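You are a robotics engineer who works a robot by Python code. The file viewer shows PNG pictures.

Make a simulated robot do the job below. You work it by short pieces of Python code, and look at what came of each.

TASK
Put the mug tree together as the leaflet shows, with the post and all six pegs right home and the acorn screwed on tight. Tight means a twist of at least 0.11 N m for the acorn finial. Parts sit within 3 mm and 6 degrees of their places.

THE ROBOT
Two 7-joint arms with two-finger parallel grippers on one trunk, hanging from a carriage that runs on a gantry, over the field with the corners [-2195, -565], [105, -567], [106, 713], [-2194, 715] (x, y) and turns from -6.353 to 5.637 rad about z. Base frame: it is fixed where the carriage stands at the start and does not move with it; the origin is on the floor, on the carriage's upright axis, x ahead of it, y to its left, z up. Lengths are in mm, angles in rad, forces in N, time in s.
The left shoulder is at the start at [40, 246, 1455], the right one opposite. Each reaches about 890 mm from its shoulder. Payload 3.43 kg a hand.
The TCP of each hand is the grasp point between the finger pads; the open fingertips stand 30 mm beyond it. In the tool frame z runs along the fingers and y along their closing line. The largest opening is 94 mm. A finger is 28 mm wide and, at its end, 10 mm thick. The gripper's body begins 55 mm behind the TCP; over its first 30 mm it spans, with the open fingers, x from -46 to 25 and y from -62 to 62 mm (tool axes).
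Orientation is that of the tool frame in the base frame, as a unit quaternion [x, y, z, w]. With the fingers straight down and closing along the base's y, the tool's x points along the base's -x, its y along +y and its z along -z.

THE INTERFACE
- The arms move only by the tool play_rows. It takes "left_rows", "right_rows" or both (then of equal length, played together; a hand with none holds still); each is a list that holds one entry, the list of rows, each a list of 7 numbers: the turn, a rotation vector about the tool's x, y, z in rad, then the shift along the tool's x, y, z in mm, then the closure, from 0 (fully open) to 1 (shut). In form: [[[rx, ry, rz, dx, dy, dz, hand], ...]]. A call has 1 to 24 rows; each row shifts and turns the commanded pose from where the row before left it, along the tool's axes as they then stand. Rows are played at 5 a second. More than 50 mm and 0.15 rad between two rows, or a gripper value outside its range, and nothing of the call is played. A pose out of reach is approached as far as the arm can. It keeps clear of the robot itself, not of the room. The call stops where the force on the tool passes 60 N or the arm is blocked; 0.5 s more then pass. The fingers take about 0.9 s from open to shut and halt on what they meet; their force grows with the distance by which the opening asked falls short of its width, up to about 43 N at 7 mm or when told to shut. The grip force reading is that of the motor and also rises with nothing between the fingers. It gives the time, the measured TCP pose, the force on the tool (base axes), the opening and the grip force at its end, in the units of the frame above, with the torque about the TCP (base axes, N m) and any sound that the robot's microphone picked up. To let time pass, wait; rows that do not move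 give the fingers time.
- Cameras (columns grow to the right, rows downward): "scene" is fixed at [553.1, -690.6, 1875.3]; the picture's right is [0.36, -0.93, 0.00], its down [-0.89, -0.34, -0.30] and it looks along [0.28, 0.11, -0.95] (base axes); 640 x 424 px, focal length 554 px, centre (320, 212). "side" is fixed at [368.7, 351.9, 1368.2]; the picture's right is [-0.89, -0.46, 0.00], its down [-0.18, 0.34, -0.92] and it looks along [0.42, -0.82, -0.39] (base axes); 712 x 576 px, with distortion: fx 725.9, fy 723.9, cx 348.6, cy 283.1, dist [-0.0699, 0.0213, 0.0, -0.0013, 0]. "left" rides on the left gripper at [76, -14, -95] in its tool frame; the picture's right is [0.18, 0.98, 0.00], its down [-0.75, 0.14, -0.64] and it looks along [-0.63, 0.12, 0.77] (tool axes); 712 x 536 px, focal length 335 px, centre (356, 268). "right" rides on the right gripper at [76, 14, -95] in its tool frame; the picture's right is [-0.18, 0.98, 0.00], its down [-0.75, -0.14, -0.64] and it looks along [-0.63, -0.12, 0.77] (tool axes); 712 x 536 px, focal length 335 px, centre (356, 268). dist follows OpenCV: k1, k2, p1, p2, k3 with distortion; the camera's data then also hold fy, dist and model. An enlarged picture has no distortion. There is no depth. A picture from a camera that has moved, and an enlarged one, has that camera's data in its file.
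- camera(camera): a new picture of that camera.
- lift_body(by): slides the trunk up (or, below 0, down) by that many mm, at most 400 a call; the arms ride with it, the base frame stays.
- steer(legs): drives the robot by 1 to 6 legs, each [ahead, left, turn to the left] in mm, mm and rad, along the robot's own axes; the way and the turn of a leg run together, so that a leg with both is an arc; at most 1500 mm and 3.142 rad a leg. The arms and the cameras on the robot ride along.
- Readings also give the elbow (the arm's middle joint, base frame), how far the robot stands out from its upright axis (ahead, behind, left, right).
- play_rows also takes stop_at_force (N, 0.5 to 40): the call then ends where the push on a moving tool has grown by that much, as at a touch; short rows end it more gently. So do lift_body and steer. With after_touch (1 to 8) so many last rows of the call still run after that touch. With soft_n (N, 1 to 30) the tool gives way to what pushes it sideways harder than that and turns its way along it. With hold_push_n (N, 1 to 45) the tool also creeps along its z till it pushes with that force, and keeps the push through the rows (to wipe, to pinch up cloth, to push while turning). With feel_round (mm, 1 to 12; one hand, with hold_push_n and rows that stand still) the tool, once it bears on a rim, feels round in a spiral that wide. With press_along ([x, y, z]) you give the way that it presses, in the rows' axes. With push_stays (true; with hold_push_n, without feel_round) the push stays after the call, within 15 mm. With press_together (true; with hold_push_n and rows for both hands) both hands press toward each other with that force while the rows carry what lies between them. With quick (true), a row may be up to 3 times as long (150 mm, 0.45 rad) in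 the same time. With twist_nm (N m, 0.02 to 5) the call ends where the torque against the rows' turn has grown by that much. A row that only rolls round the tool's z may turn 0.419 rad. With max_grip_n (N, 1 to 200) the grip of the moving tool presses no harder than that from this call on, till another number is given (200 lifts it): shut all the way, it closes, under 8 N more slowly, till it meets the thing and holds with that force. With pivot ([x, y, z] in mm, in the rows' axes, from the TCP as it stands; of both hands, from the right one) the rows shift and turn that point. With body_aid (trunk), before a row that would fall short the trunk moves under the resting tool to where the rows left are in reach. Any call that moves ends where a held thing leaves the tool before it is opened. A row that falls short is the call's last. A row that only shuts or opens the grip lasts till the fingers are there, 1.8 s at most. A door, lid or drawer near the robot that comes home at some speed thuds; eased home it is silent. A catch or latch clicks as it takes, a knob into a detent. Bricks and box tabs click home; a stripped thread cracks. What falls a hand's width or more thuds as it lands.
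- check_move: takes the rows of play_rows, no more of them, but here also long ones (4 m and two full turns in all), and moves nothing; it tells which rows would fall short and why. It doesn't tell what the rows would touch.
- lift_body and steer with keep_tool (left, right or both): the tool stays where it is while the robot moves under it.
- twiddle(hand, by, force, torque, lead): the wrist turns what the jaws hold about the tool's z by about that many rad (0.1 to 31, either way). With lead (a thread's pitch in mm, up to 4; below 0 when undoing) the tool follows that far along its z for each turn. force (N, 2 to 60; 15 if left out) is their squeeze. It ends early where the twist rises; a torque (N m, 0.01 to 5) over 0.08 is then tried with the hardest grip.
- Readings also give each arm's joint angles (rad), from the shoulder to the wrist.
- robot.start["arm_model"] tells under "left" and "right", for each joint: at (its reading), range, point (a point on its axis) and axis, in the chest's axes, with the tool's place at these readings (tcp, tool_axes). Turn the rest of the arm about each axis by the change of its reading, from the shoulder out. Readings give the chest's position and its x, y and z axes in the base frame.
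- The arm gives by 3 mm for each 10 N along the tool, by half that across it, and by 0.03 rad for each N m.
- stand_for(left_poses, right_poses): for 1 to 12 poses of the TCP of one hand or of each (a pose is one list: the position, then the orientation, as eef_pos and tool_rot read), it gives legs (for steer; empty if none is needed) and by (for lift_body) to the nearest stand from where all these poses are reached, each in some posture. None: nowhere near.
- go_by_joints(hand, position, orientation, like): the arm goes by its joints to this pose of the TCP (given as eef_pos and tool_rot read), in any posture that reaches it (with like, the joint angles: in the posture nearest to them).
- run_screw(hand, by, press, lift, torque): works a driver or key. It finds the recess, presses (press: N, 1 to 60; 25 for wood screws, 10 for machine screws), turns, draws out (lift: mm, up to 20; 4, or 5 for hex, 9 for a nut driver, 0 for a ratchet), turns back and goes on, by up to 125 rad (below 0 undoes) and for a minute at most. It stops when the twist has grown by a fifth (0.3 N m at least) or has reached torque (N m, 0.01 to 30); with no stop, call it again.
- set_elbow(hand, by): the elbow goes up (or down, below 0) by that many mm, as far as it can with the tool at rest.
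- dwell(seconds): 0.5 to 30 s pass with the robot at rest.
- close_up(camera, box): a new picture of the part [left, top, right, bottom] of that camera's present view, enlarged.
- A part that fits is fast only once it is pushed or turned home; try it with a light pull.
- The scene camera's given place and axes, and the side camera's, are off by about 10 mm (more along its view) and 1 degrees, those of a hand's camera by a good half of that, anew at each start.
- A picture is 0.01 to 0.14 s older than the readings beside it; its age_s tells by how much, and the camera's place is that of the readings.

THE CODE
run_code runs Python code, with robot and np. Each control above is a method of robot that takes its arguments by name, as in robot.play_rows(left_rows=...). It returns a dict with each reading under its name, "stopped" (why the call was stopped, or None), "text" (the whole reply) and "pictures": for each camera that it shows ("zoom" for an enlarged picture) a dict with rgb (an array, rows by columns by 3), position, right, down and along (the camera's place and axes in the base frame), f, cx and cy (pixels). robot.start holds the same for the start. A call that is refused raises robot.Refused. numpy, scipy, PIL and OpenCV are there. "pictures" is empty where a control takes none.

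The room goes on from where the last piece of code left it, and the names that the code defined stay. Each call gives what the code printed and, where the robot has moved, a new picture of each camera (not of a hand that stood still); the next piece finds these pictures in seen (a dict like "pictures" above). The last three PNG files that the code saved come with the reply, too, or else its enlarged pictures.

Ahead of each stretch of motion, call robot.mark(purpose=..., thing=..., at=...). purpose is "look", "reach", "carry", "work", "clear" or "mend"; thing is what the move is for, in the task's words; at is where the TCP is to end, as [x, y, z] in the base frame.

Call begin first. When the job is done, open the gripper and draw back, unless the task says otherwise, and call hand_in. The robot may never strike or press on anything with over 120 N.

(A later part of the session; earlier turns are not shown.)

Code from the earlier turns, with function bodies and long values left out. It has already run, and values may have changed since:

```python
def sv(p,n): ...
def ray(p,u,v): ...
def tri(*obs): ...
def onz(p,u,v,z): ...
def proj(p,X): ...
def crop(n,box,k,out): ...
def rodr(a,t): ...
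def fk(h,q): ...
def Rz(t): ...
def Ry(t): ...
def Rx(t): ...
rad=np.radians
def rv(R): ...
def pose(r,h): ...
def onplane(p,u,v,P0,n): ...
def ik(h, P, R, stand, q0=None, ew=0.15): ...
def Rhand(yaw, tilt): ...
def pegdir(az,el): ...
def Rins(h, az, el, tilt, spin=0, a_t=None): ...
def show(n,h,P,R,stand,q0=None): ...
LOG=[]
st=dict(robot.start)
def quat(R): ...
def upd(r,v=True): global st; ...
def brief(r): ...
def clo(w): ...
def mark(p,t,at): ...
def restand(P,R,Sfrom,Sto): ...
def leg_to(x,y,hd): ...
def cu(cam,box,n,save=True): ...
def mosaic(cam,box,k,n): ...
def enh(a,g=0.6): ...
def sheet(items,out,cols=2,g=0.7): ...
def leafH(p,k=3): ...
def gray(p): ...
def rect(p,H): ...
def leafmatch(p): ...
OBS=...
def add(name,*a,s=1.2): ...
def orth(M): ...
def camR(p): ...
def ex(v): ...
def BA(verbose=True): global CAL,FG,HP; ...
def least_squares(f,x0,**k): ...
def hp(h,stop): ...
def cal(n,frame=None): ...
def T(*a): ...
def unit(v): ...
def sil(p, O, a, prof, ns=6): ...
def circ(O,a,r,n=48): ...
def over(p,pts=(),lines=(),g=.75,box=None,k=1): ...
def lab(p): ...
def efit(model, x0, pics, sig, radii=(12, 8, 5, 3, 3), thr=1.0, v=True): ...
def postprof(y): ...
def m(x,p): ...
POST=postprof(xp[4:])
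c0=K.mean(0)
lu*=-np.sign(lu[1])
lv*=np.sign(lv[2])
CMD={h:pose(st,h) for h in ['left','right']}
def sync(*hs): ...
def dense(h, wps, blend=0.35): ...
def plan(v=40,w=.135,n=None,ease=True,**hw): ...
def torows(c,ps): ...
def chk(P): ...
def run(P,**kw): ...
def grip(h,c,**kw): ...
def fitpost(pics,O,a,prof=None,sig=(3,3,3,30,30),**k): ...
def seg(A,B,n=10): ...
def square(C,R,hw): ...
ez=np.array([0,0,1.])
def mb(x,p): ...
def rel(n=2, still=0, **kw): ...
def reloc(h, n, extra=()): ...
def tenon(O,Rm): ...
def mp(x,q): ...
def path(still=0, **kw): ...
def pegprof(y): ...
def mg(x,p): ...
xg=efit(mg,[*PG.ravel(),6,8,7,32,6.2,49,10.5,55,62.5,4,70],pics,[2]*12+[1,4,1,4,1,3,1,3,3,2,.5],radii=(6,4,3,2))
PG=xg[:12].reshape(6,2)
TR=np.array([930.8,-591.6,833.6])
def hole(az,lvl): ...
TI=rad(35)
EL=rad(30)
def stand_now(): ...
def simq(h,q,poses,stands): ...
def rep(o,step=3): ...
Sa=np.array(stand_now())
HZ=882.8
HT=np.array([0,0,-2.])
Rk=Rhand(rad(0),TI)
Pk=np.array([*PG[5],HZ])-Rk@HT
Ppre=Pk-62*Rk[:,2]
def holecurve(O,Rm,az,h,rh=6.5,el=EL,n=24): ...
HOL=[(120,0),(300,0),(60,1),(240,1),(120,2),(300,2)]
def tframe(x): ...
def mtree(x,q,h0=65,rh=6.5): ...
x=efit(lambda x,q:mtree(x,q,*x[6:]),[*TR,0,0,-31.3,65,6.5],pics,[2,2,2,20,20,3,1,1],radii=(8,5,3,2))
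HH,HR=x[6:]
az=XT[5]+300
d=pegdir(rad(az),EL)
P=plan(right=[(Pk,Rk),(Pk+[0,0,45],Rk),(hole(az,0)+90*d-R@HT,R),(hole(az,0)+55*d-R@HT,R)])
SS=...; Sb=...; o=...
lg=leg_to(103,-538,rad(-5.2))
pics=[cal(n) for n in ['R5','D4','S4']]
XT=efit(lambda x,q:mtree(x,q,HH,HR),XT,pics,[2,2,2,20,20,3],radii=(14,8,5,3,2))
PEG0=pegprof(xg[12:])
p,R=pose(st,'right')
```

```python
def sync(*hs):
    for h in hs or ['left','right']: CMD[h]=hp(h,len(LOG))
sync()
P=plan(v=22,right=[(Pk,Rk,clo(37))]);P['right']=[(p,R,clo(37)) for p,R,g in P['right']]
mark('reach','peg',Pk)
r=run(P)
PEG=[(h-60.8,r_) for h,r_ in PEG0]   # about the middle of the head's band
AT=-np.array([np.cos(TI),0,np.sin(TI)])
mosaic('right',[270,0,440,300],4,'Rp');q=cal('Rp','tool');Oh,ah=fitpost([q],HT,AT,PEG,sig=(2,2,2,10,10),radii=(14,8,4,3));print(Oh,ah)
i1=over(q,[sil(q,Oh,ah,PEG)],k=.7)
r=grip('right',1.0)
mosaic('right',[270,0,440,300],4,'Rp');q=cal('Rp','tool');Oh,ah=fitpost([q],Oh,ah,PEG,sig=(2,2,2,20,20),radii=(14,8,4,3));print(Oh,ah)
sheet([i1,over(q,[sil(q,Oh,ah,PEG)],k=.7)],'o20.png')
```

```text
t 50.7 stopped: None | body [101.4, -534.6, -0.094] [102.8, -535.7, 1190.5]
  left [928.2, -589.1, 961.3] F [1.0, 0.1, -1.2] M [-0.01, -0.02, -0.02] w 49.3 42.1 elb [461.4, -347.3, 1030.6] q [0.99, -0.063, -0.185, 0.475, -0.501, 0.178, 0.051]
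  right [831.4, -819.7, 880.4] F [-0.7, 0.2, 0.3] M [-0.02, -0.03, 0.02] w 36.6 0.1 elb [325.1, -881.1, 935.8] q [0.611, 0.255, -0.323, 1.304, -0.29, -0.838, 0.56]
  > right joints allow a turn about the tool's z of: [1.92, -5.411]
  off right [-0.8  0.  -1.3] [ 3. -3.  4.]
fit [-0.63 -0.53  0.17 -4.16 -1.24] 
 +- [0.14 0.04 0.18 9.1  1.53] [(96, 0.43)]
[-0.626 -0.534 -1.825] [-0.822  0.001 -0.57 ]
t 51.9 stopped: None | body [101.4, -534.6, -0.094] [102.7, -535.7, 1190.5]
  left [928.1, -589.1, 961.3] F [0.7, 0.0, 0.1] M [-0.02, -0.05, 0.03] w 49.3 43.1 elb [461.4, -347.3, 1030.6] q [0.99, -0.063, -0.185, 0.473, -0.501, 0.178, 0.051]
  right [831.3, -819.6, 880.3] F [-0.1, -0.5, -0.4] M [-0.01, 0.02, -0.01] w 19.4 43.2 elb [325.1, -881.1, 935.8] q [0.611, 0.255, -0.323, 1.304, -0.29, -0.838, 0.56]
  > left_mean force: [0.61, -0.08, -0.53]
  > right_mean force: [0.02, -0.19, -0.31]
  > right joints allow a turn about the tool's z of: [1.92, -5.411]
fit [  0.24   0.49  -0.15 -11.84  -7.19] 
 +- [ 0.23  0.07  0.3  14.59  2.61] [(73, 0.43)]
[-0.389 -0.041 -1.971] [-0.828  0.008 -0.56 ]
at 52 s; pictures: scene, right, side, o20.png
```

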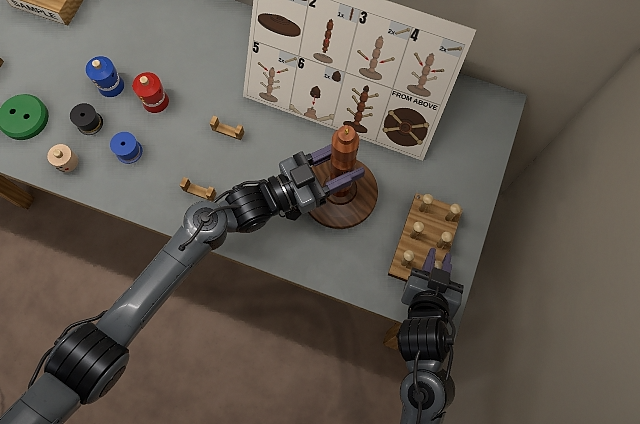

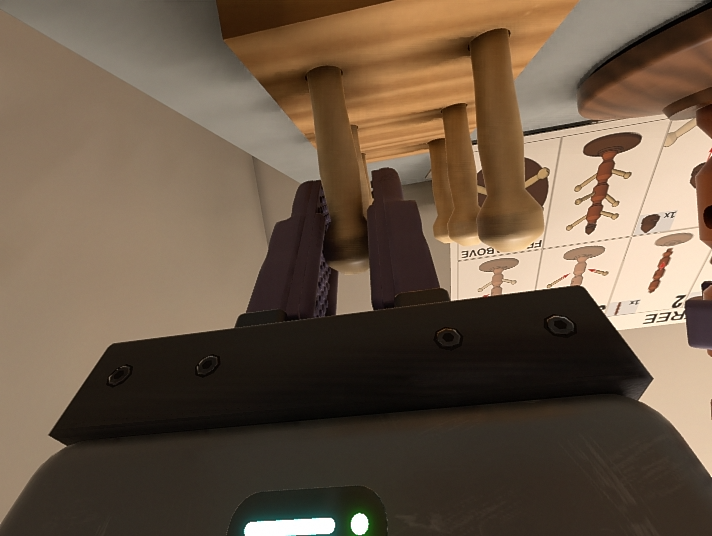

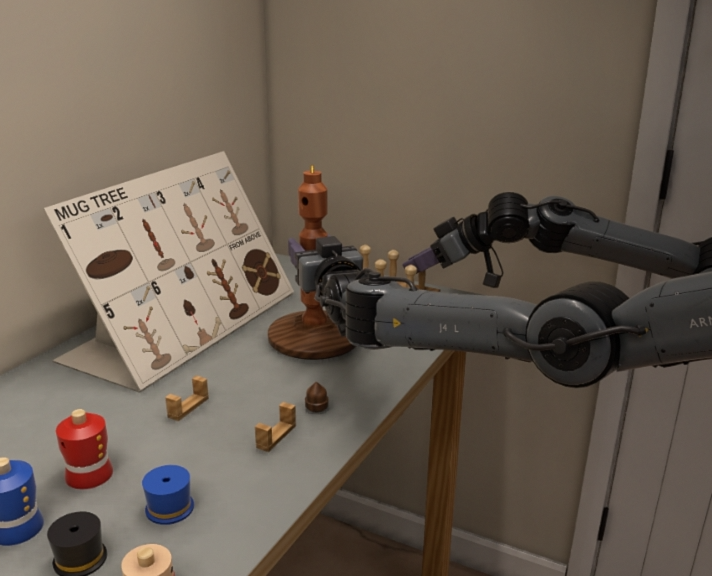

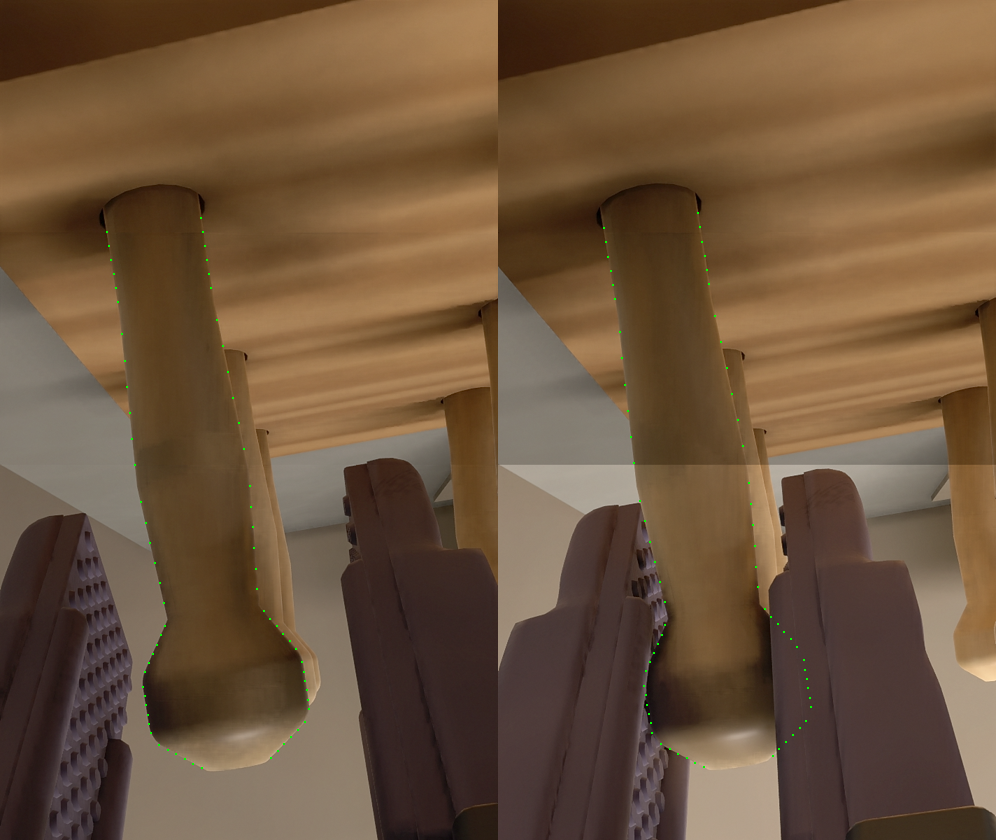

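```python
def handboxes(h,w):
    B=[((-25,-53,-106),(25,53,-55)),((-46,-18,-102),(-25,18,-60))]
    for s in(1,-1):
        for x,t,z0,z1 in[(14,10.5,5,30),(14.5,15.5,-45,5),(17,16,-72,-45)]:
            ys=sorted([s*w/2,s*(w/2+t)]);B.append(((-x,ys[0],z0),(x,ys[1],z1)))
    t,R=CAL[h];c=t-13*R[:,2]
    S=[(c,20),(c-12*R[:,2]+[-12,0,-12],14),((c+[36,c[1],-135])/2,12),((0,0,-120),38),((0,0,-150),42),((0,0,-190),56)]
    return np.array(B,float),S
def hdist(h,p,R,w,X):
    B,S=handboxes(h,w);Y=(X[:,:3]-p)@R
    d=[np.linalg.norm(np.maximum(0,np.maximum(a-Y,Y-b)),axis=1) for a,b in B]+[np.linalg.norm(Y-c,axis=1)-r_ for c,r_ in S]
    d=np.array(d)-X[:,3];i=np.unravel_index(d.argmin(),d.shape);return d.min(),i[0]
def handpts(h,p,R,w):
    B,S=handboxes(h,w);o=[]
    for a,b in B:
        g=np.stack(np.meshgrid(*[np.linspace(a[i],b[i],max(2,int((b[i]-a[i])/7)+1)) for i in range(3)]),-1).reshape(-1,3);o.append(np.c_[g@R.T+p,np.zeros(len(g))])
    return np.concatenate(o+[[np.r_[R@np.array(c)+p,r_] for c,r_ in S]])
def pegpts(c,a): return np.array([np.r_[c,11.3]]+[np.r_[c-a*s,7] for s in range(12,74,6)])
RACK=[0,1,2,3,4];DONE=[]
def hframe(i,x=None):
    O,Rm=tframe(XT if x is None else x);az,l=HOL[i];return O+Rm@(np.array([0,0,HH+75*l])+23*pegdir(rad(az),0)),Rm@pegdir(rad(az),EL)
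def obstacles():
    O=XT[:3];o={}
    if RACK: o['rack']=np.concatenate([pegpts(np.array([*PG[i],HZ]),ez) for i in RACK])
    hs,rs=np.array(POST).T
    o['post']=np.array([np.r_[c,0] for h in np.arange(0,257,6) for c in circ(O+[0,0,h],ez,np.interp(h,hs,rs),20)]+[np.r_[O+[0,0,266],3]])
    if DONE: o['pegs']=np.concatenate([pegpts(hframe(i)[0]+62*hframe(i)[1],hframe(i)[1]) for i in DONE])
    o['leaf']=np.array([np.r_[c0+lu*u+lv*v,0] for u in np.arange(-230,200,15) for v in np.arange(-150,160,15)])
    o['table']=np.array([[x,y,822 if (800<=x<=980 and -842<=y<=-742) else 825 if np.hypot(x-O[0],y-O[1])<80 else 800,0] for x in np.arange(720,1060,15) for y in np.arange(-900,-250,15)],float)
    return o
def clear(h,ps,held=None,w=None,other=None):
    o=obstacles();oh='left' if h=='right' else 'right';res={}
    for k,(p,R,g) in enumerate(ps):
        if other is not None: o['hand']=handpts(oh,*other[k][:2],max(20,94*(1-other[k][2])))
        elif k==0: o['hand']=handpts(oh,*pose(st,oh),st[oh+'_grip_width'])
        for n,X in o.items():
            d,i=hdist(h,p,R,w or max(20,94*(1-g)),X);res[n]=min(res.get(n,(1e9,)),(round(float(d)),k,int(i)))
            if held is not None:
                Q=pegpts(p+R@held[0],R@held[1]);d=(np.linalg.norm(Q[:,None,:3]-X[None,:,:3],axis=2)-Q[:,None,3]-X[None,:,3]).min()
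                if n!='table': res['peg-'+n]=min(res.get('peg-'+n,(1e9,)),(round(float(d)),k))
    print(h,res)
def inspose(h,i,s,Oh,ah,spin=0):
    m_,d=hframe(i);R=Rins(h,np.arctan2(d[1],d[0]),np.arcsin(d[2]),TI,rad(spin),-np.asarray(ah));return m_+s*d-R@Oh,R
sync();p=CMD['right'][0]
for spin in [0,12,24]:
    A=inspose('right',1,92,Oh,ah,spin);B=inspose('right',1,58,Oh,ah,spin)
    Rm=Rk@ex(rv(Rk.T@A[1])*.3)
    P=plan(v=30,right=[(p+[0,0,42],Rk),(p+[8,5,112],Rm),(A[0]+[-8,-30,36],A[1]),A,B]);print(spin,len(P['right']))
    clear('right',P['right'],(Oh,ah));rep(simq('right',st['right_joint angles'],P['right'],stand_now()),6)
```

```text
0 14
right {'rack': (17, 0, 5), 'peg-rack': (24, 3), 'post': (25, 13, 3), 'peg-post': (-4, 12), 'leaf': (137, 13, 5), 'peg-leaf': (151, 13), 'table': (43, 0, 5), 'hand': (7, 13, 3), 'peg-hand': (18, 10)}
0 [ 0.62  0.25 -0.31  1.32 -0.31 -0.86  0.57] e0.0 elb [ 327. -880.  938.] j5 [ 605. -852.  990.] j6 [ 675. -820. 1002.]
6 [ 0.8  -0.03  0.18  1.15 -0.66 -0.86  0.83] e0.0 elb [ 382. -804.  975.] j5 [ 651. -868. 1046.] j6 [ 716. -836. 1074.]
12 [ 0.98 -0.16  0.32  0.53 -0.51 -0.41  0.77] e0.0 elb [ 419. -767. 1029.] j5 [ 698. -788.  977.] j6 [ 771. -760.  985.]
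13 [ 0.99 -0.17  0.31  0.51 -0.49 -0.39  0.76] e0.0 elb [ 419. -765. 1031.] j5 [ 698. -780.  974.] j6 [ 771. -752.  980.]
12 14
right {'rack': (17, 0, 5), 'peg-rack': (24, 3), 'post': (25, 13, 3), 'peg-post': (-4, 12), 'leaf': (138, 13, 5), 'peg-leaf': (151, 13), 'table': (43, 0, 5), 'hand': (6, 13, 3), 'peg-hand': (17, 10)}
0 [ 0.62  0.25 -0.31  1.32 -0.31 -0.86  0.57] e0.0 elb [ 327. -880.  938.] j5 [ 605. -852.  990.] j6 [ 675. -820. 1002.]
6 [ 0.81 -0.05  0.14  1.17 -0.55 -0.98  0.85] e0.0 elb [ 385. -797.  979.] j5 [ 654. -850. 1058.] j6 [ 720. -823. 1089.]
12 [ 0.97 -0.21  0.25  0.65 -0.34 -0.6   0.89] e0.0 elb [ 416. -750. 1027.] j5 [ 699. -763. 1003.] j6 [ 775. -744. 1013.]
13 [ 0.97 -0.21  0.25  0.63 -0.33 -0.58  0.89] e0.0 elb [ 416. -748. 1028.] j5 [ 699. -755. 1000.] j6 [ 775. -736. 1008.]
24 14
right {'rack': (17, 0, 5), 'peg-rack': (24, 3), 'post': (26, 13, 3), 'peg-post': (-4, 12), 'leaf': (141, 13, 5), 'peg-leaf': (151, 13), 'table': (44, 0, 5), 'hand': (7, 13, 3), 'peg-hand': (17, 10)}
0 [ 0.62  0.25 -0.31  1.33 -0.31 -0.86  0.57] e0.0 elb [ 327. -880.  938.] j5 [ 605. -852.  990.] j6 [ 675. -820. 1002.]
6 [ 0.83 -0.06  0.09  1.16 -0.43 -1.09  0.87] e0.0 elb [ 390. -794.  985.] j5 [ 659. -832. 1071.] j6 [ 727. -810. 1103.]
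12 [ 1.02 -0.22  0.18  0.62 -0.18 -0.75  1.  ] e0.0 elb [ 424. -744. 1044.] j5 [ 708. -741. 1031.] j6 [ 785. -729. 1040.]
13 [ 1.03 -0.23  0.17  0.6  -0.17 -0.72  1.  ] e0.0 elb [ 424. -741. 1046.] j5 [ 708. -733. 1028.] j6 [ 785. -720. 1035.]
at 52 s; pictures: none, as the robot has not moved
```

```python
A=inspose('right',1,92,Oh,ah,12)
Rm=Rk@ex(rv(Rk.T@A[1])*.3)
P=plan(v=26,right=[(p+[0,0,42],Rk),(p+[8,5,105],Rm),(A[0]+[-8,-30,30],A[1]),A])
P['right']=[(p+[0,0,4],CMD['right'][1],1.)]+P['right']
clear('right',P['right'],(Oh,ah));chk(P)
mark('carry','peg',A[0])
r=run(P)
mosaic('right',[200,0,712,300],3,'R6');reloc('right','R6')
mosaic('right',[265,0,385,290],6,'Rp');mosaic('scene',[290,105,420,225],6,'S4');mosaic('side',[260,150,378,350],6,'D4')
sheet(['Rp','S4'],'o21.png')
```

```text
right {'rack': (17, 0, 5), 'peg-rack': (22, 4), 'post': (50, 13, 2), 'peg-post': (11, 13), 'leaf': (147, 13, 5), 'peg-leaf': (160, 13), 'table': (34, 0, 5), 'hand': (33, 13, 3), 'peg-hand': (19, 11)}
rows 14 every row is in reach
t 55.1 stopped: None | body [101.4, -534.6, -0.094] [102.7, -535.7, 1190.5]
  left [928.0, -589.0, 961.3] F [0.9, -0.1, 0.6] M [0.01, -0.02, 0.0] w 49.3 42.7 elb [461.4, -347.3, 1030.6] q [0.99, -0.063, -0.185, 0.475, -0.501, 0.178, 0.051]
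  right [931.0, -693.2, 945.6] F [0.3, -0.2, 0.9] M [0.0, -0.01, 0.03] w 19.4 43.2 elb [416.7, -757.4, 1027.5] q [0.976, -0.188, 0.284, 0.682, -0.365, -0.648, 0.892]
  > right joints allow a turn about the tool's z of: [2.793, -6.283]
  off right [1.2 0.  1.9] [-5.  1. -5.]
reloc right 28 [-0.03  0.36 -0.79  4.4  -0.32  0.69] rms 0.29130739839477277
at 55 s; pictures: scene, right, side, o21.png
```

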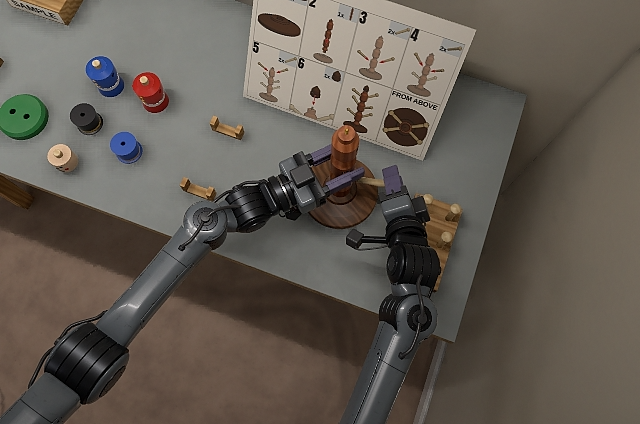

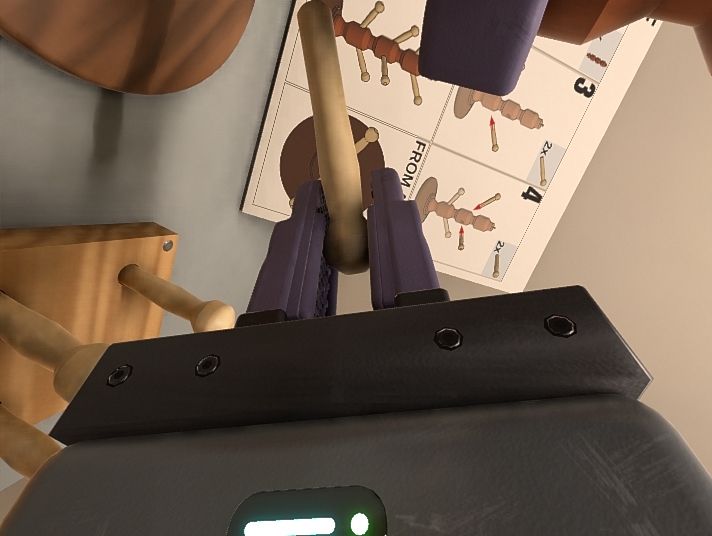

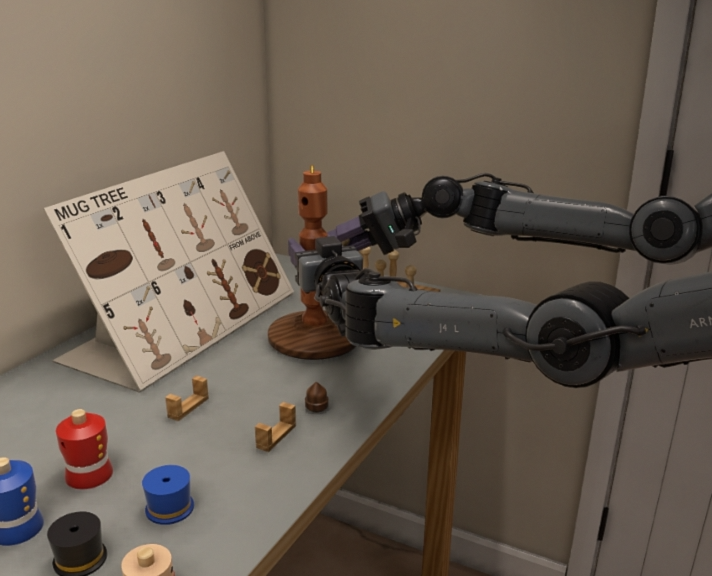

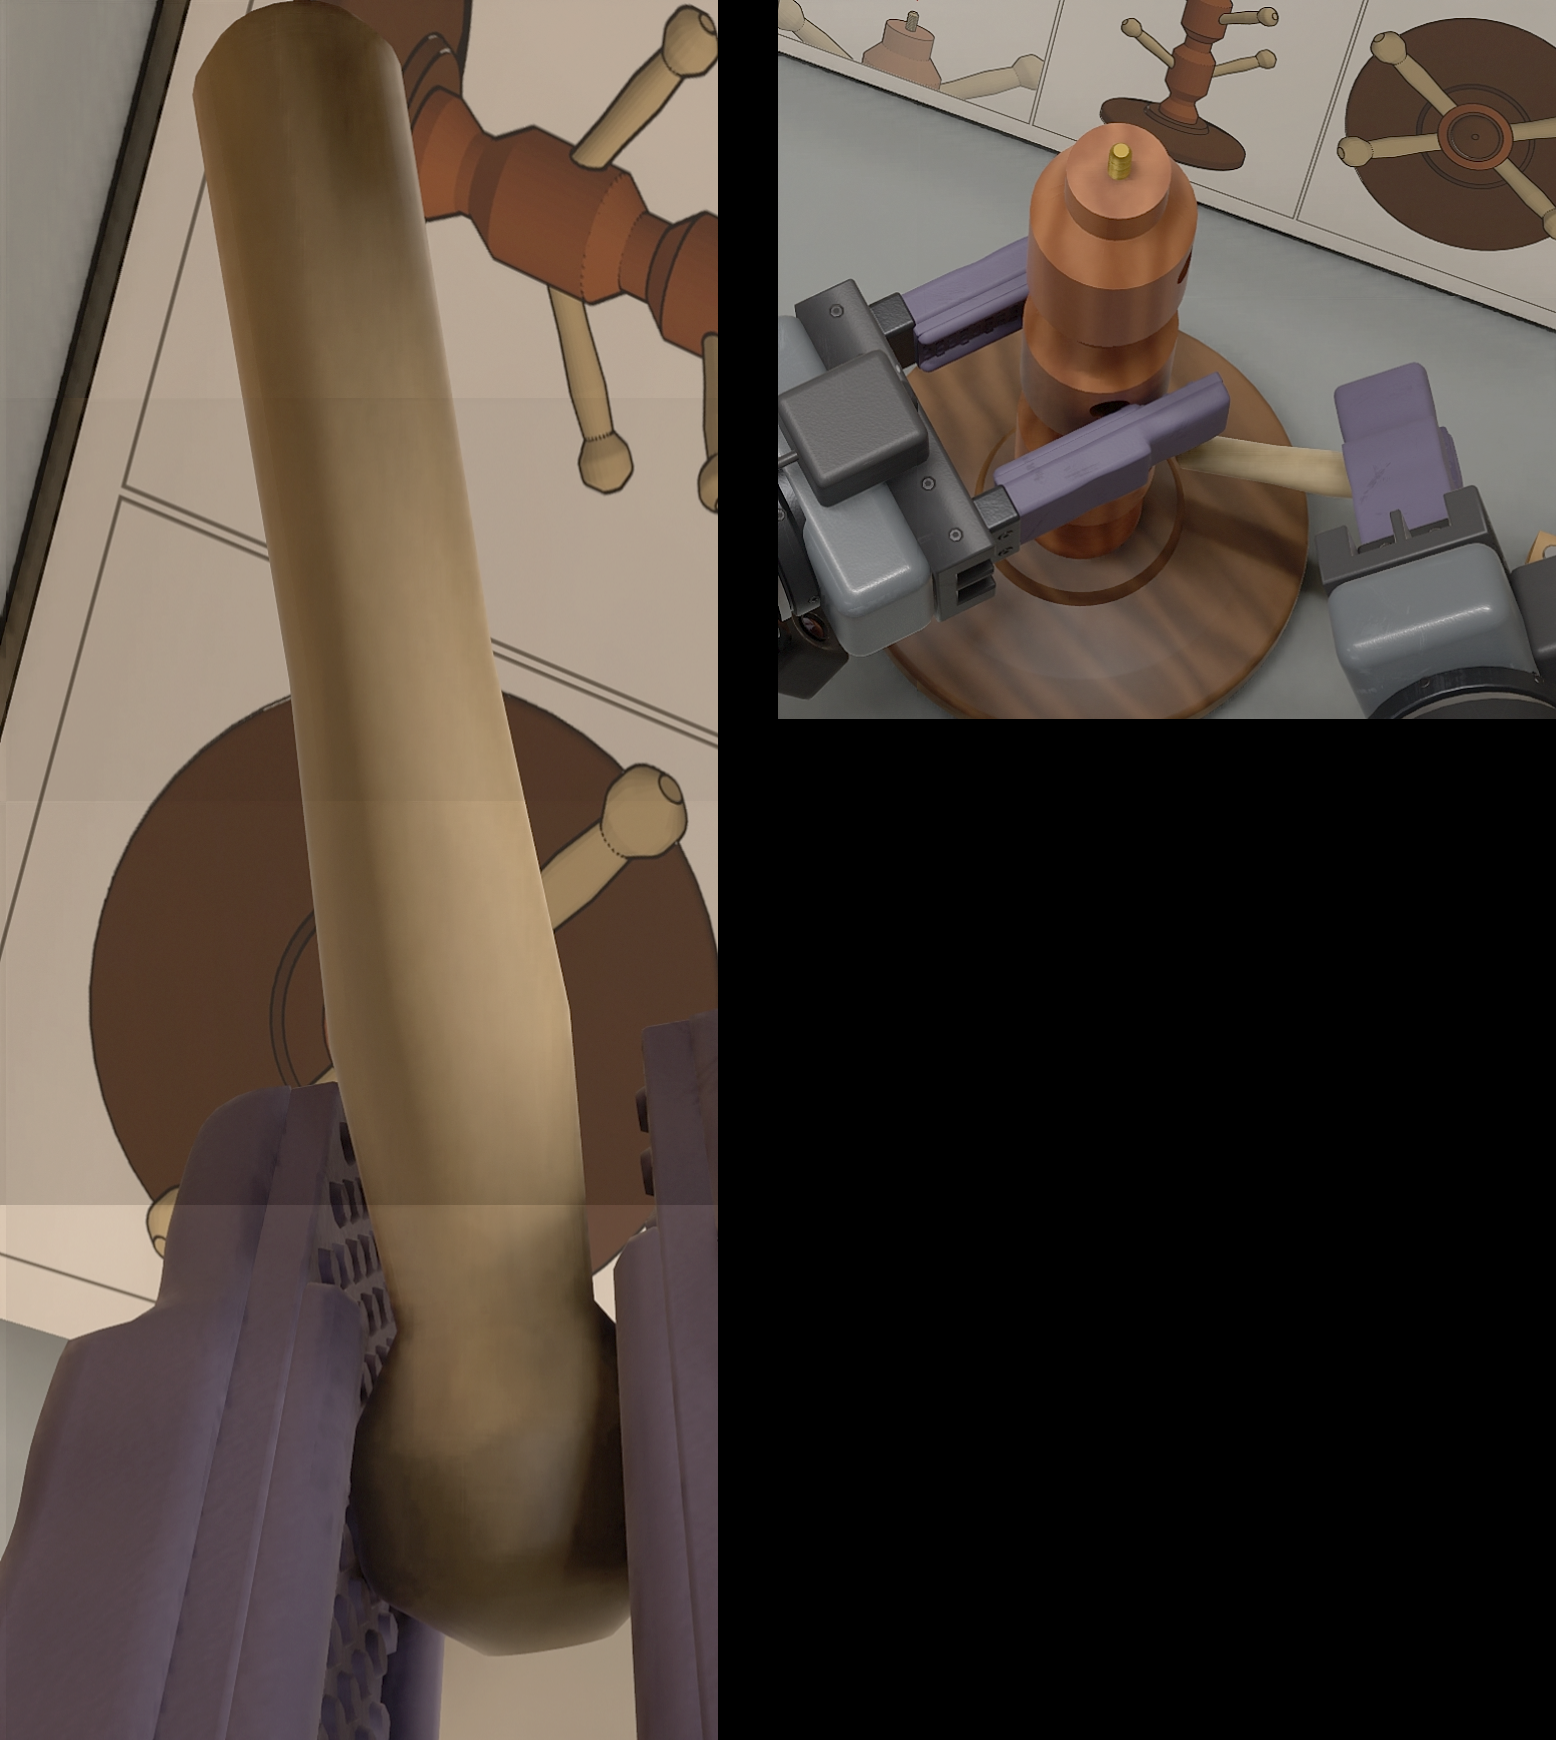

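```python
def addleaf(n):
    o=leafmatch(cal(n));OBS.extend([(n,k,*uv,.5) for k,uv in o.items()]);return len(o)
mosaic('left',[430,0,712,320],3,'L9')
print([addleaf(n) for n in ['R4','R5','R6','L9']])
OBS[:]=[o for o in OBS if not(o[0]=='d_base' and o[1]=='so0')]
import io,contextlib
def BAq():
    b=io.StringIO()
    with contextlib.redirect_stdout(b): BA()
    print('\n'.join(l for l in b.getvalue().split('\n') if not l.endswith('[]')))
BAq()
XT=efit(lambda x,q:mtree(x,q,HH,HR),XT,[cal(n) for n in ['R5','D4','S4']],[2,2,2,20,20,3],radii=(8,5,3,2))
def pegfull(L,c=1.2): return [(-L,5.95-c),(-L+c*1.5,5.95),(-62,5.95)]+PEG[1:]
def pegrel(h,i,pics,Oh,ah,L=None,sig=(1,1,1,25,25)):
    p,R=hp(h,len(LOG));O=p+R@Oh;a=R@ah;e1=R[:,1];e2=np.cross(a,e1)
    g=lambda x:(O+x[:3],unit(a+e1*x[3]/1000+e2*x[4]/1000))
    def m(x,q):
        o,b=g(x);Lx=x[5] if L is None else L
        c=circ(o-Lx*b,b,4.75,41)[:40];c[(c-(o-Lx*b))@unit(q['position']-o)<1.5]=np.nan
        return np.concatenate([sil(q,o,b,pegfull(Lx)[1:],10).reshape(-1,10,3),c.reshape(4,10,3)])
    x=efit(m,[0,0,0,0,0,PL],pics,[*sig,3],radii=(16,10,6,4,3));o,b=g(x)
    m_,d=hframe(i);side=unit(np.cross(ez,d));up=np.cross(d,side);F=np.array([d,side,up])
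    print('head (out,side,up)',(F@(o-m_)).round(2),'tip',(F@(o-x[5]*b-m_)).round(2),'angle',np.degrees(F@b)[1:].round(2),'in hand',(R.T@(o-p)).round(2),(R.T@b).round(3))
    return o,b,x[5],[m(x,q) for q in pics]
PL=78
pics=[cal('Rp'),cal('S4')]
o,b,L_,ms=pegrel('right',1,pics,Oh,ah)
sheet([over(pics[0],[ms[0]],box=(100,0,500,400)),over(pics[1],[ms[1],mtree(XT,pics[1],HH,HR)],box=(350,380,600,520),k=3),over(cal('R6'),[mtree(XT,cal('R6'),HH,HR)],box=(1000,0,1530,260))],'o22.png',3)
```

```text
[34, 32, 28, 24]
cost 57.147356614558106 4 1123
s_pegs rms 1.02 [('r2b', [-3.1, 0.4])]
finger rfb -1 1 [0.4 5.9]
scene [-8.   6.3 24.5  6.3  9.   3.6] +- [1.  0.9 0.9 1.  0.9 0.7]
side [-4.8  6.8  0.4 -2.3 -6.8 -4.6] +- [0.9 0.9 1.  0.8 0.7 0.9]
left [ 5.8  1.3  2.5 -7.3  3.3 -2.9] +- [0.2 0.2 0.4 1.3 1.  0.8]
right [-4.5  0.3 -4.6 -4.2  5.2 -2.1] +- [0.2 0.2 0.4 1.1 0.8 0.8]
('left', 4) [-0.4 -0.5 -0.3  0.9  1.   0.2]
('left', 5) [ 0.4 -0.   1.7 -0.  -0.5  0.4]
('left', 25) [ 0.  -0.2 -0.  -0.6 -0.6 -0.9]
('right', 2) [ 0.   0.1 -0.1 -0.3 -0.4 -0.5]
('right', 4) [-0.3 -0.2  0.3 -0.5 -1.2 -0.2]
('right', 5) [-0.3 -0.1 -0.4 -0.2  0.7  0.7]
('right', 21) [ 0.2  0.6  0.  -0.1 -0.4 -0.1]
('right', 22) [ 0.   0.4 -0.4  0.2  1.2 -0.5]
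('right', 25) [ 0.2 -0.  -0.2  1.1  0.  -0. ]
[13.624 47.904 29.869]

fit [ 931.13 -592.16  834.06   -0.23   -1.29  -31.45] 
 +- [0.04 0.04 0.03 0.27 0.27 0.14] [(195, 0.25), (228, 0.27), (125, 0.76)]
fit [ 0.42 -0.09 -0.09  1.03 14.32 79.94] 
 +- [0.19 0.07 0.07 0.92 3.91 0.1 ] [(113, 0.94), (73, 0.49)]
head (out,side,up) [92.1   1.77  1.11] tip [12.18  3.1   0.32] angle [-0.95  0.56] in hand [-0.65 -0.06 -1.62] [-0.82   0.009 -0.572]
at 55 s; pictures: none, as the robot has not moved
```

View /workdir/runs/start0/o22.png

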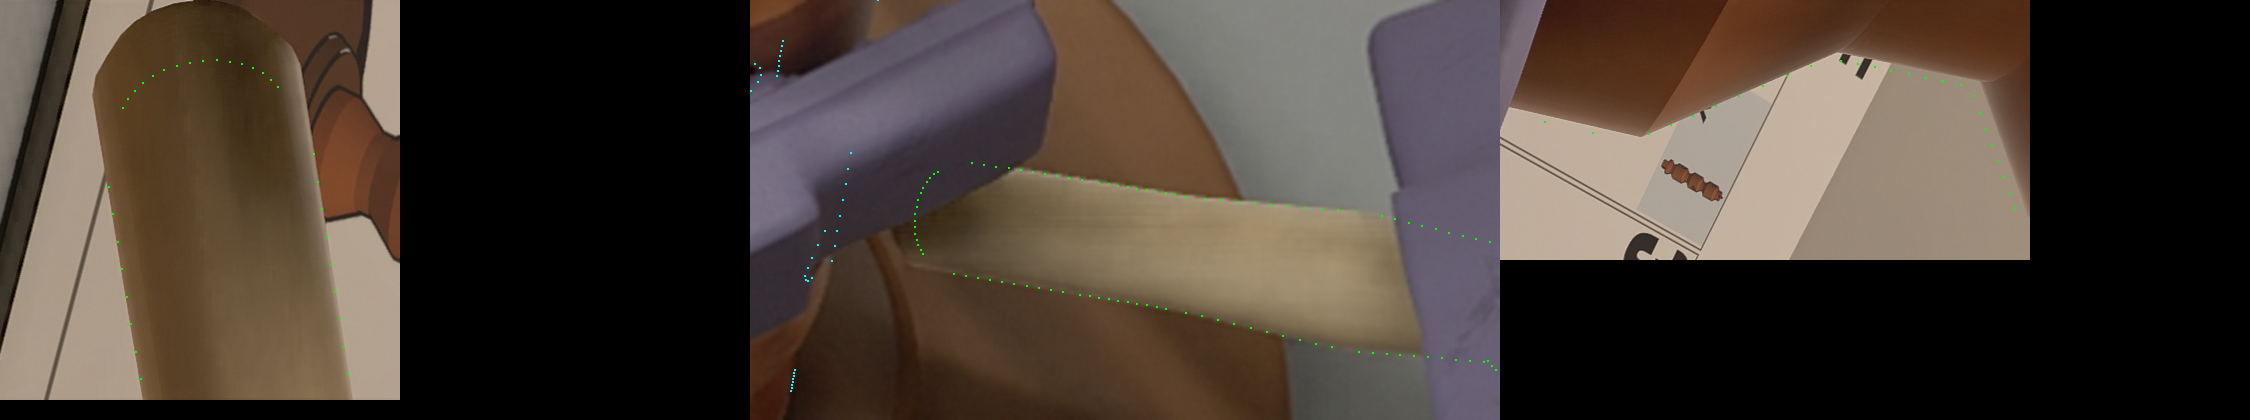

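```python
PL=82.8
mosaic('left',[230,0,560,380],2,'L8')
XT=efit(lambda x,q:mtree(x,q,HH,HR),XT,[cal(n) for n in ['R6','D4','S4','L8']],[2,2,2,20,20,3],radii=(10,8,5,3,2))
print(fitpost([cal('D4'),cal('S4')],XT[:3],ez))
pics=[cal('Rp'),cal('S4')]
o,b,L_,ms=pegrel('right',1,pics,Oh,ah)
sheet([over(pics[0],[ms[0]],[circ(o-L_*b,b,4.75),circ(o-(L_-1.5)*b,b,5.95)],box=(150,0,500,300)),over(pics[1],[ms[1],mtree(XT,pics[1],HH,HR)],box=(350,400,550,500),k=3),over(cal('R6'),[mtree(XT,cal('R6'),HH,HR)],box=(1000,0,1530,260))],'o23.png',3)
xg2=efit(mg,xg,[cal(n) for n in ['s_pegs','d_pegs','d_peg1','R4']],[2]*12+[.1,1,.1,1,.1,1,.1,1,1,.1,.5],radii=(6,4,3,2))
```

```text
fit [ 930.89 -591.91  834.36   -1.07   -1.99  -31.58] 
 +- [0.06 0.05 0.03 0.32 0.35 0.14] [(26, 0.32), (226, 0.49), (122, 0.48), (113, 0.28)]
fit [ 0.15 -0.1  -0.45  1.84 -0.81] 
 +- [0.08 0.09 0.08 0.48 0.52] [(193, 0.5), (97, 0.58)]
(array([ 931.034, -592.014,  833.905]), array([-0.002,  0.001,  1.   ]))
fit [ 0.51 -0.12 -0.12  1.25 12.97 83.09] 
 +- [0.19 0.06 0.07 0.86 3.79 0.09] [(122, 0.74), (73, 0.46)]
head (out,side,up) [92.2   2.42  0.57] tip [ 9.12  3.49 -0.17] angle [-0.74  0.51] in hand [-0.71 -0.08 -1.54] [-0.821  0.01  -0.571]
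fit [ 950.97 -764.09  891.02 -764.24  830.96 -764.15  950.93 -820.1   890.95 -820.15  831.01 -820.29    5.91   11.86    7.14   32.92    5.91   50.17   10.44
   57.28   65.43    3.79   70.81] 
 +- [0.06 0.06 0.05 0.05 0.03 0.03 0.07 0.06 0.04 0.06 0.03 0.04 0.02 0.79 0.03 0.46 0.04 0.12 0.02 0.1  0.11 0.1  0.13] [(263, 0.27), (430, 0.24), (187, 0.27), (299, 0.53)]
at 55 s; pictures: o23.png
```

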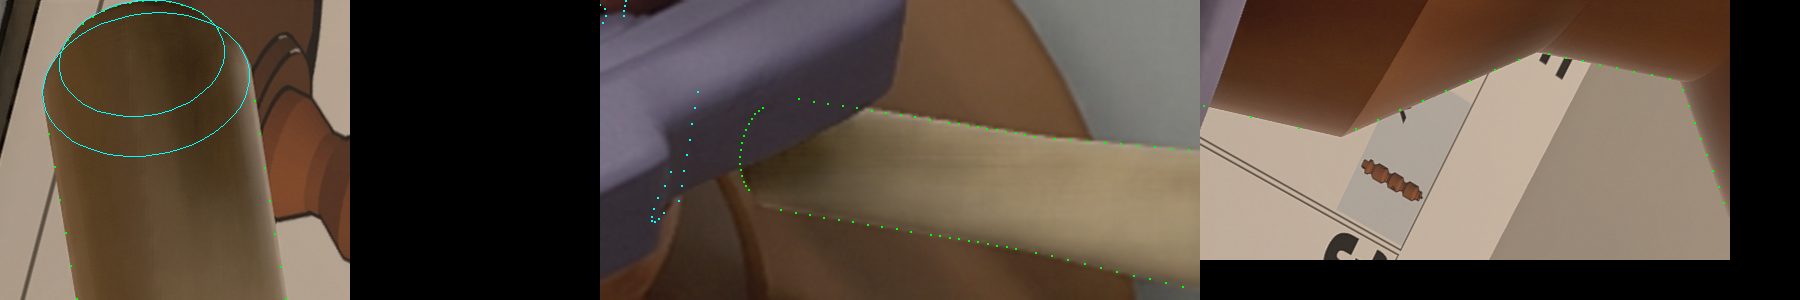

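```python
PG=xg2[:12].reshape(6,2);HZ=883.3;PL=83.0
def align(h,i,o,b,outs):
    p,R=hp(h,len(LOG));m_,d=hframe(i);w=np.cross(b,d)
    return [(m_+(PL+s)*d+ex(w)@(p-o)-p,w) for s in outs]
p,R=hp('right',len(LOG));Oh,ah=R.T@(o-p),R.T@b
L=align('right',1,o,b,[7,4.5]);print(L)
mark('carry','peg',p+L[-1][0])
r=path(right=L)
def look_r():
    mosaic('right',[200,0,712,300],3,'R7');reloc('right','R7')
    mosaic('right',[265,0,385,290],6,'Rp');mosaic('scene',[290,105,420,225],6,'S4');mosaic('side',[260,150,378,350],6,'D4')
look_r()
XT=efit(lambda x,q:mtree(x,q,HH,HR),XT,[cal(n) for n in ['R7','D4','S4']],[2,2,2,20,20,.2],radii=(10,8,5,3,2))
pics=[cal('Rp'),cal('S4')]
o,b,L_,ms=pegrel('right',1,pics,Oh,ah)
sheet([over(pics[0],[ms[0]],box=(0,0,700,300)),over(pics[1],[ms[1],mtree(XT,pics[1],HH,HR)],box=(350,400,550,500),k=3)],'o24.png',3)
```

```text
[(array([-2.393,  1.706, -1.593]), array([0.009, 0.006, 0.011])), (array([-2.331,  3.869, -2.845]), array([0.009, 0.006, 0.011]))]
t 55.9 stopped: None | body [101.4, -534.6, -0.094] [102.8, -535.7, 1190.5]
  left [928.2, -589.1, 961.3] F [1.2, 0.6, -1.3] M [0.01, -0.06, 0.01] w 49.3 42.7 elb [461.4, -347.3, 1030.6] q [0.99, -0.061, -0.185, 0.475, -0.501, 0.176, 0.052]
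  right [928.9, -689.2, 942.5] F [0.5, -0.3, -0.7] M [0.01, -0.02, -0.01] w 19.4 42.9 elb [414.8, -756.7, 1027.2] q [0.972, -0.194, 0.297, 0.681, -0.379, -0.651, 0.899]
  > right joints allow a turn about the tool's z of: [2.793, -6.283]
reloc right 26 [-0.18  0.34 -0.19  2.    1.37  0.19] rms 0.22508162972530366
fit [ 930.94 -591.93  834.19   -0.78   -2.38  -31.56] 
 +- [0.05 0.05 0.04 0.33 0.34 0.14] [(40, 0.32), (226, 0.28), (122, 0.71)]
fit [-0.07  0.03  0.04  0.16  8.06 83.51] 
 +- [0.16 0.05 0.06 0.69 3.5  0.1 ] [(119, 1.22), (75, 0.51)]
head (out,side,up) [87.   -0.25  0.23] tip [3.49 0.51 0.6 ] angle [-0.53 -0.25] in hand [-0.66 -0.05 -1.6 ] [-0.816  0.01  -0.578]
at 56 s; pictures: scene, right, side, o24.png
```

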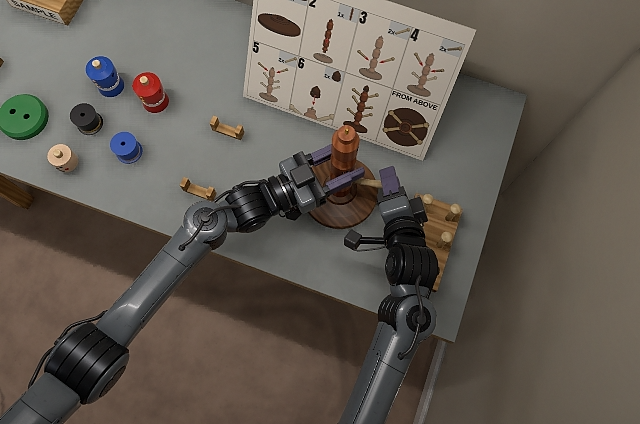

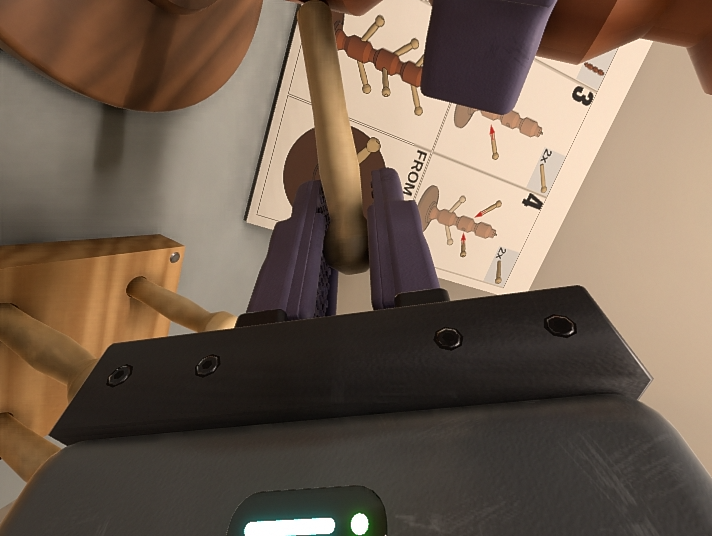

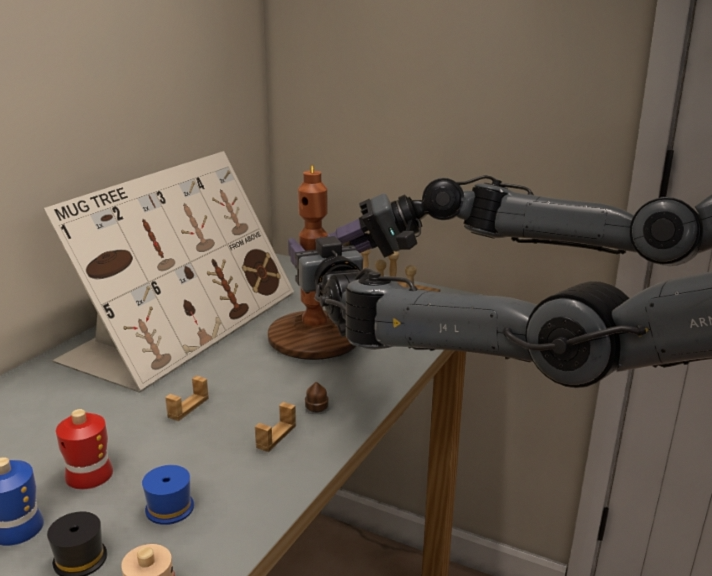

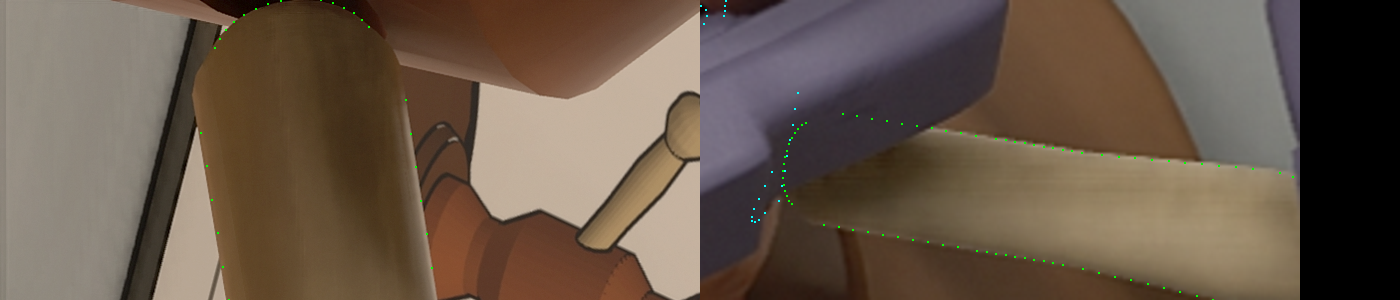

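```python
m_,d=hframe(1);side=unit(np.cross(ez,d));up=np.cross(d,side)
p=pose(st,'right')[0]
mark('work','peg',p-25*d)
r=path(right=[-s*d-.3*up-.1*side for s in (1.5,3,5,7,10,13,16,19,21,23,24.5,26)],still=2,stop_at_force=4)
look_r()
XT=efit(lambda x,q:mtree(x,q,HH,HR),XT,[cal(n) for n in ['R7','D4','S4']],[2,2,2,20,20,.2],radii=(10,8,5,3,2))
p,R=hp('right',len(LOG));m_,d=hframe(1);print(np.array([d,side,up])@(p+R@Oh-m_))
```

```text
t 58.9 stopped: None | body [101.4, -534.6, -0.094] [102.8, -535.9, 1190.6]
  left [928.2, -588.9, 961.3] F [-0.3, 0.9, -0.6] M [-0.01, -0.01, 0.0] w 49.3 42.4 elb [460.0, -347.5, 1030.5] q [0.99, -0.061, -0.185, 0.476, -0.501, 0.176, 0.052]
  right [928.7, -668.6, 929.8] F [0.1, -2.9, 1.6] M [0.03, 0.03, 0.03] w 19.4 43.1 elb [415.6, -751.2, 1027.0] q [0.974, -0.213, 0.278, 0.634, -0.34, -0.602, 0.881]
  > left_mean force: [0.14, 0.8, -0.64]
  > right_mean force: [-1.24, -2.34, 1.39]
  > right joints allow a turn about the tool's z of: [2.793, -6.283]
reloc right 18 [ 0.78  0.3  -0.4   1.76  0.93  0.36] rms 0.27173087038225
fit [ 930.91 -591.71  834.06   -0.6    -1.41  -31.6 ] 
 +- [0.04 0.03 0.02 0.23 0.28 0.09] [(94, 0.29), (228, 0.48), (126, 0.73)]
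[62.993 -0.016 -0.684]
at 59 s; pictures: scene, right, side, 318_zoom.png, 319_zoom.png, 320_zoom.png
```

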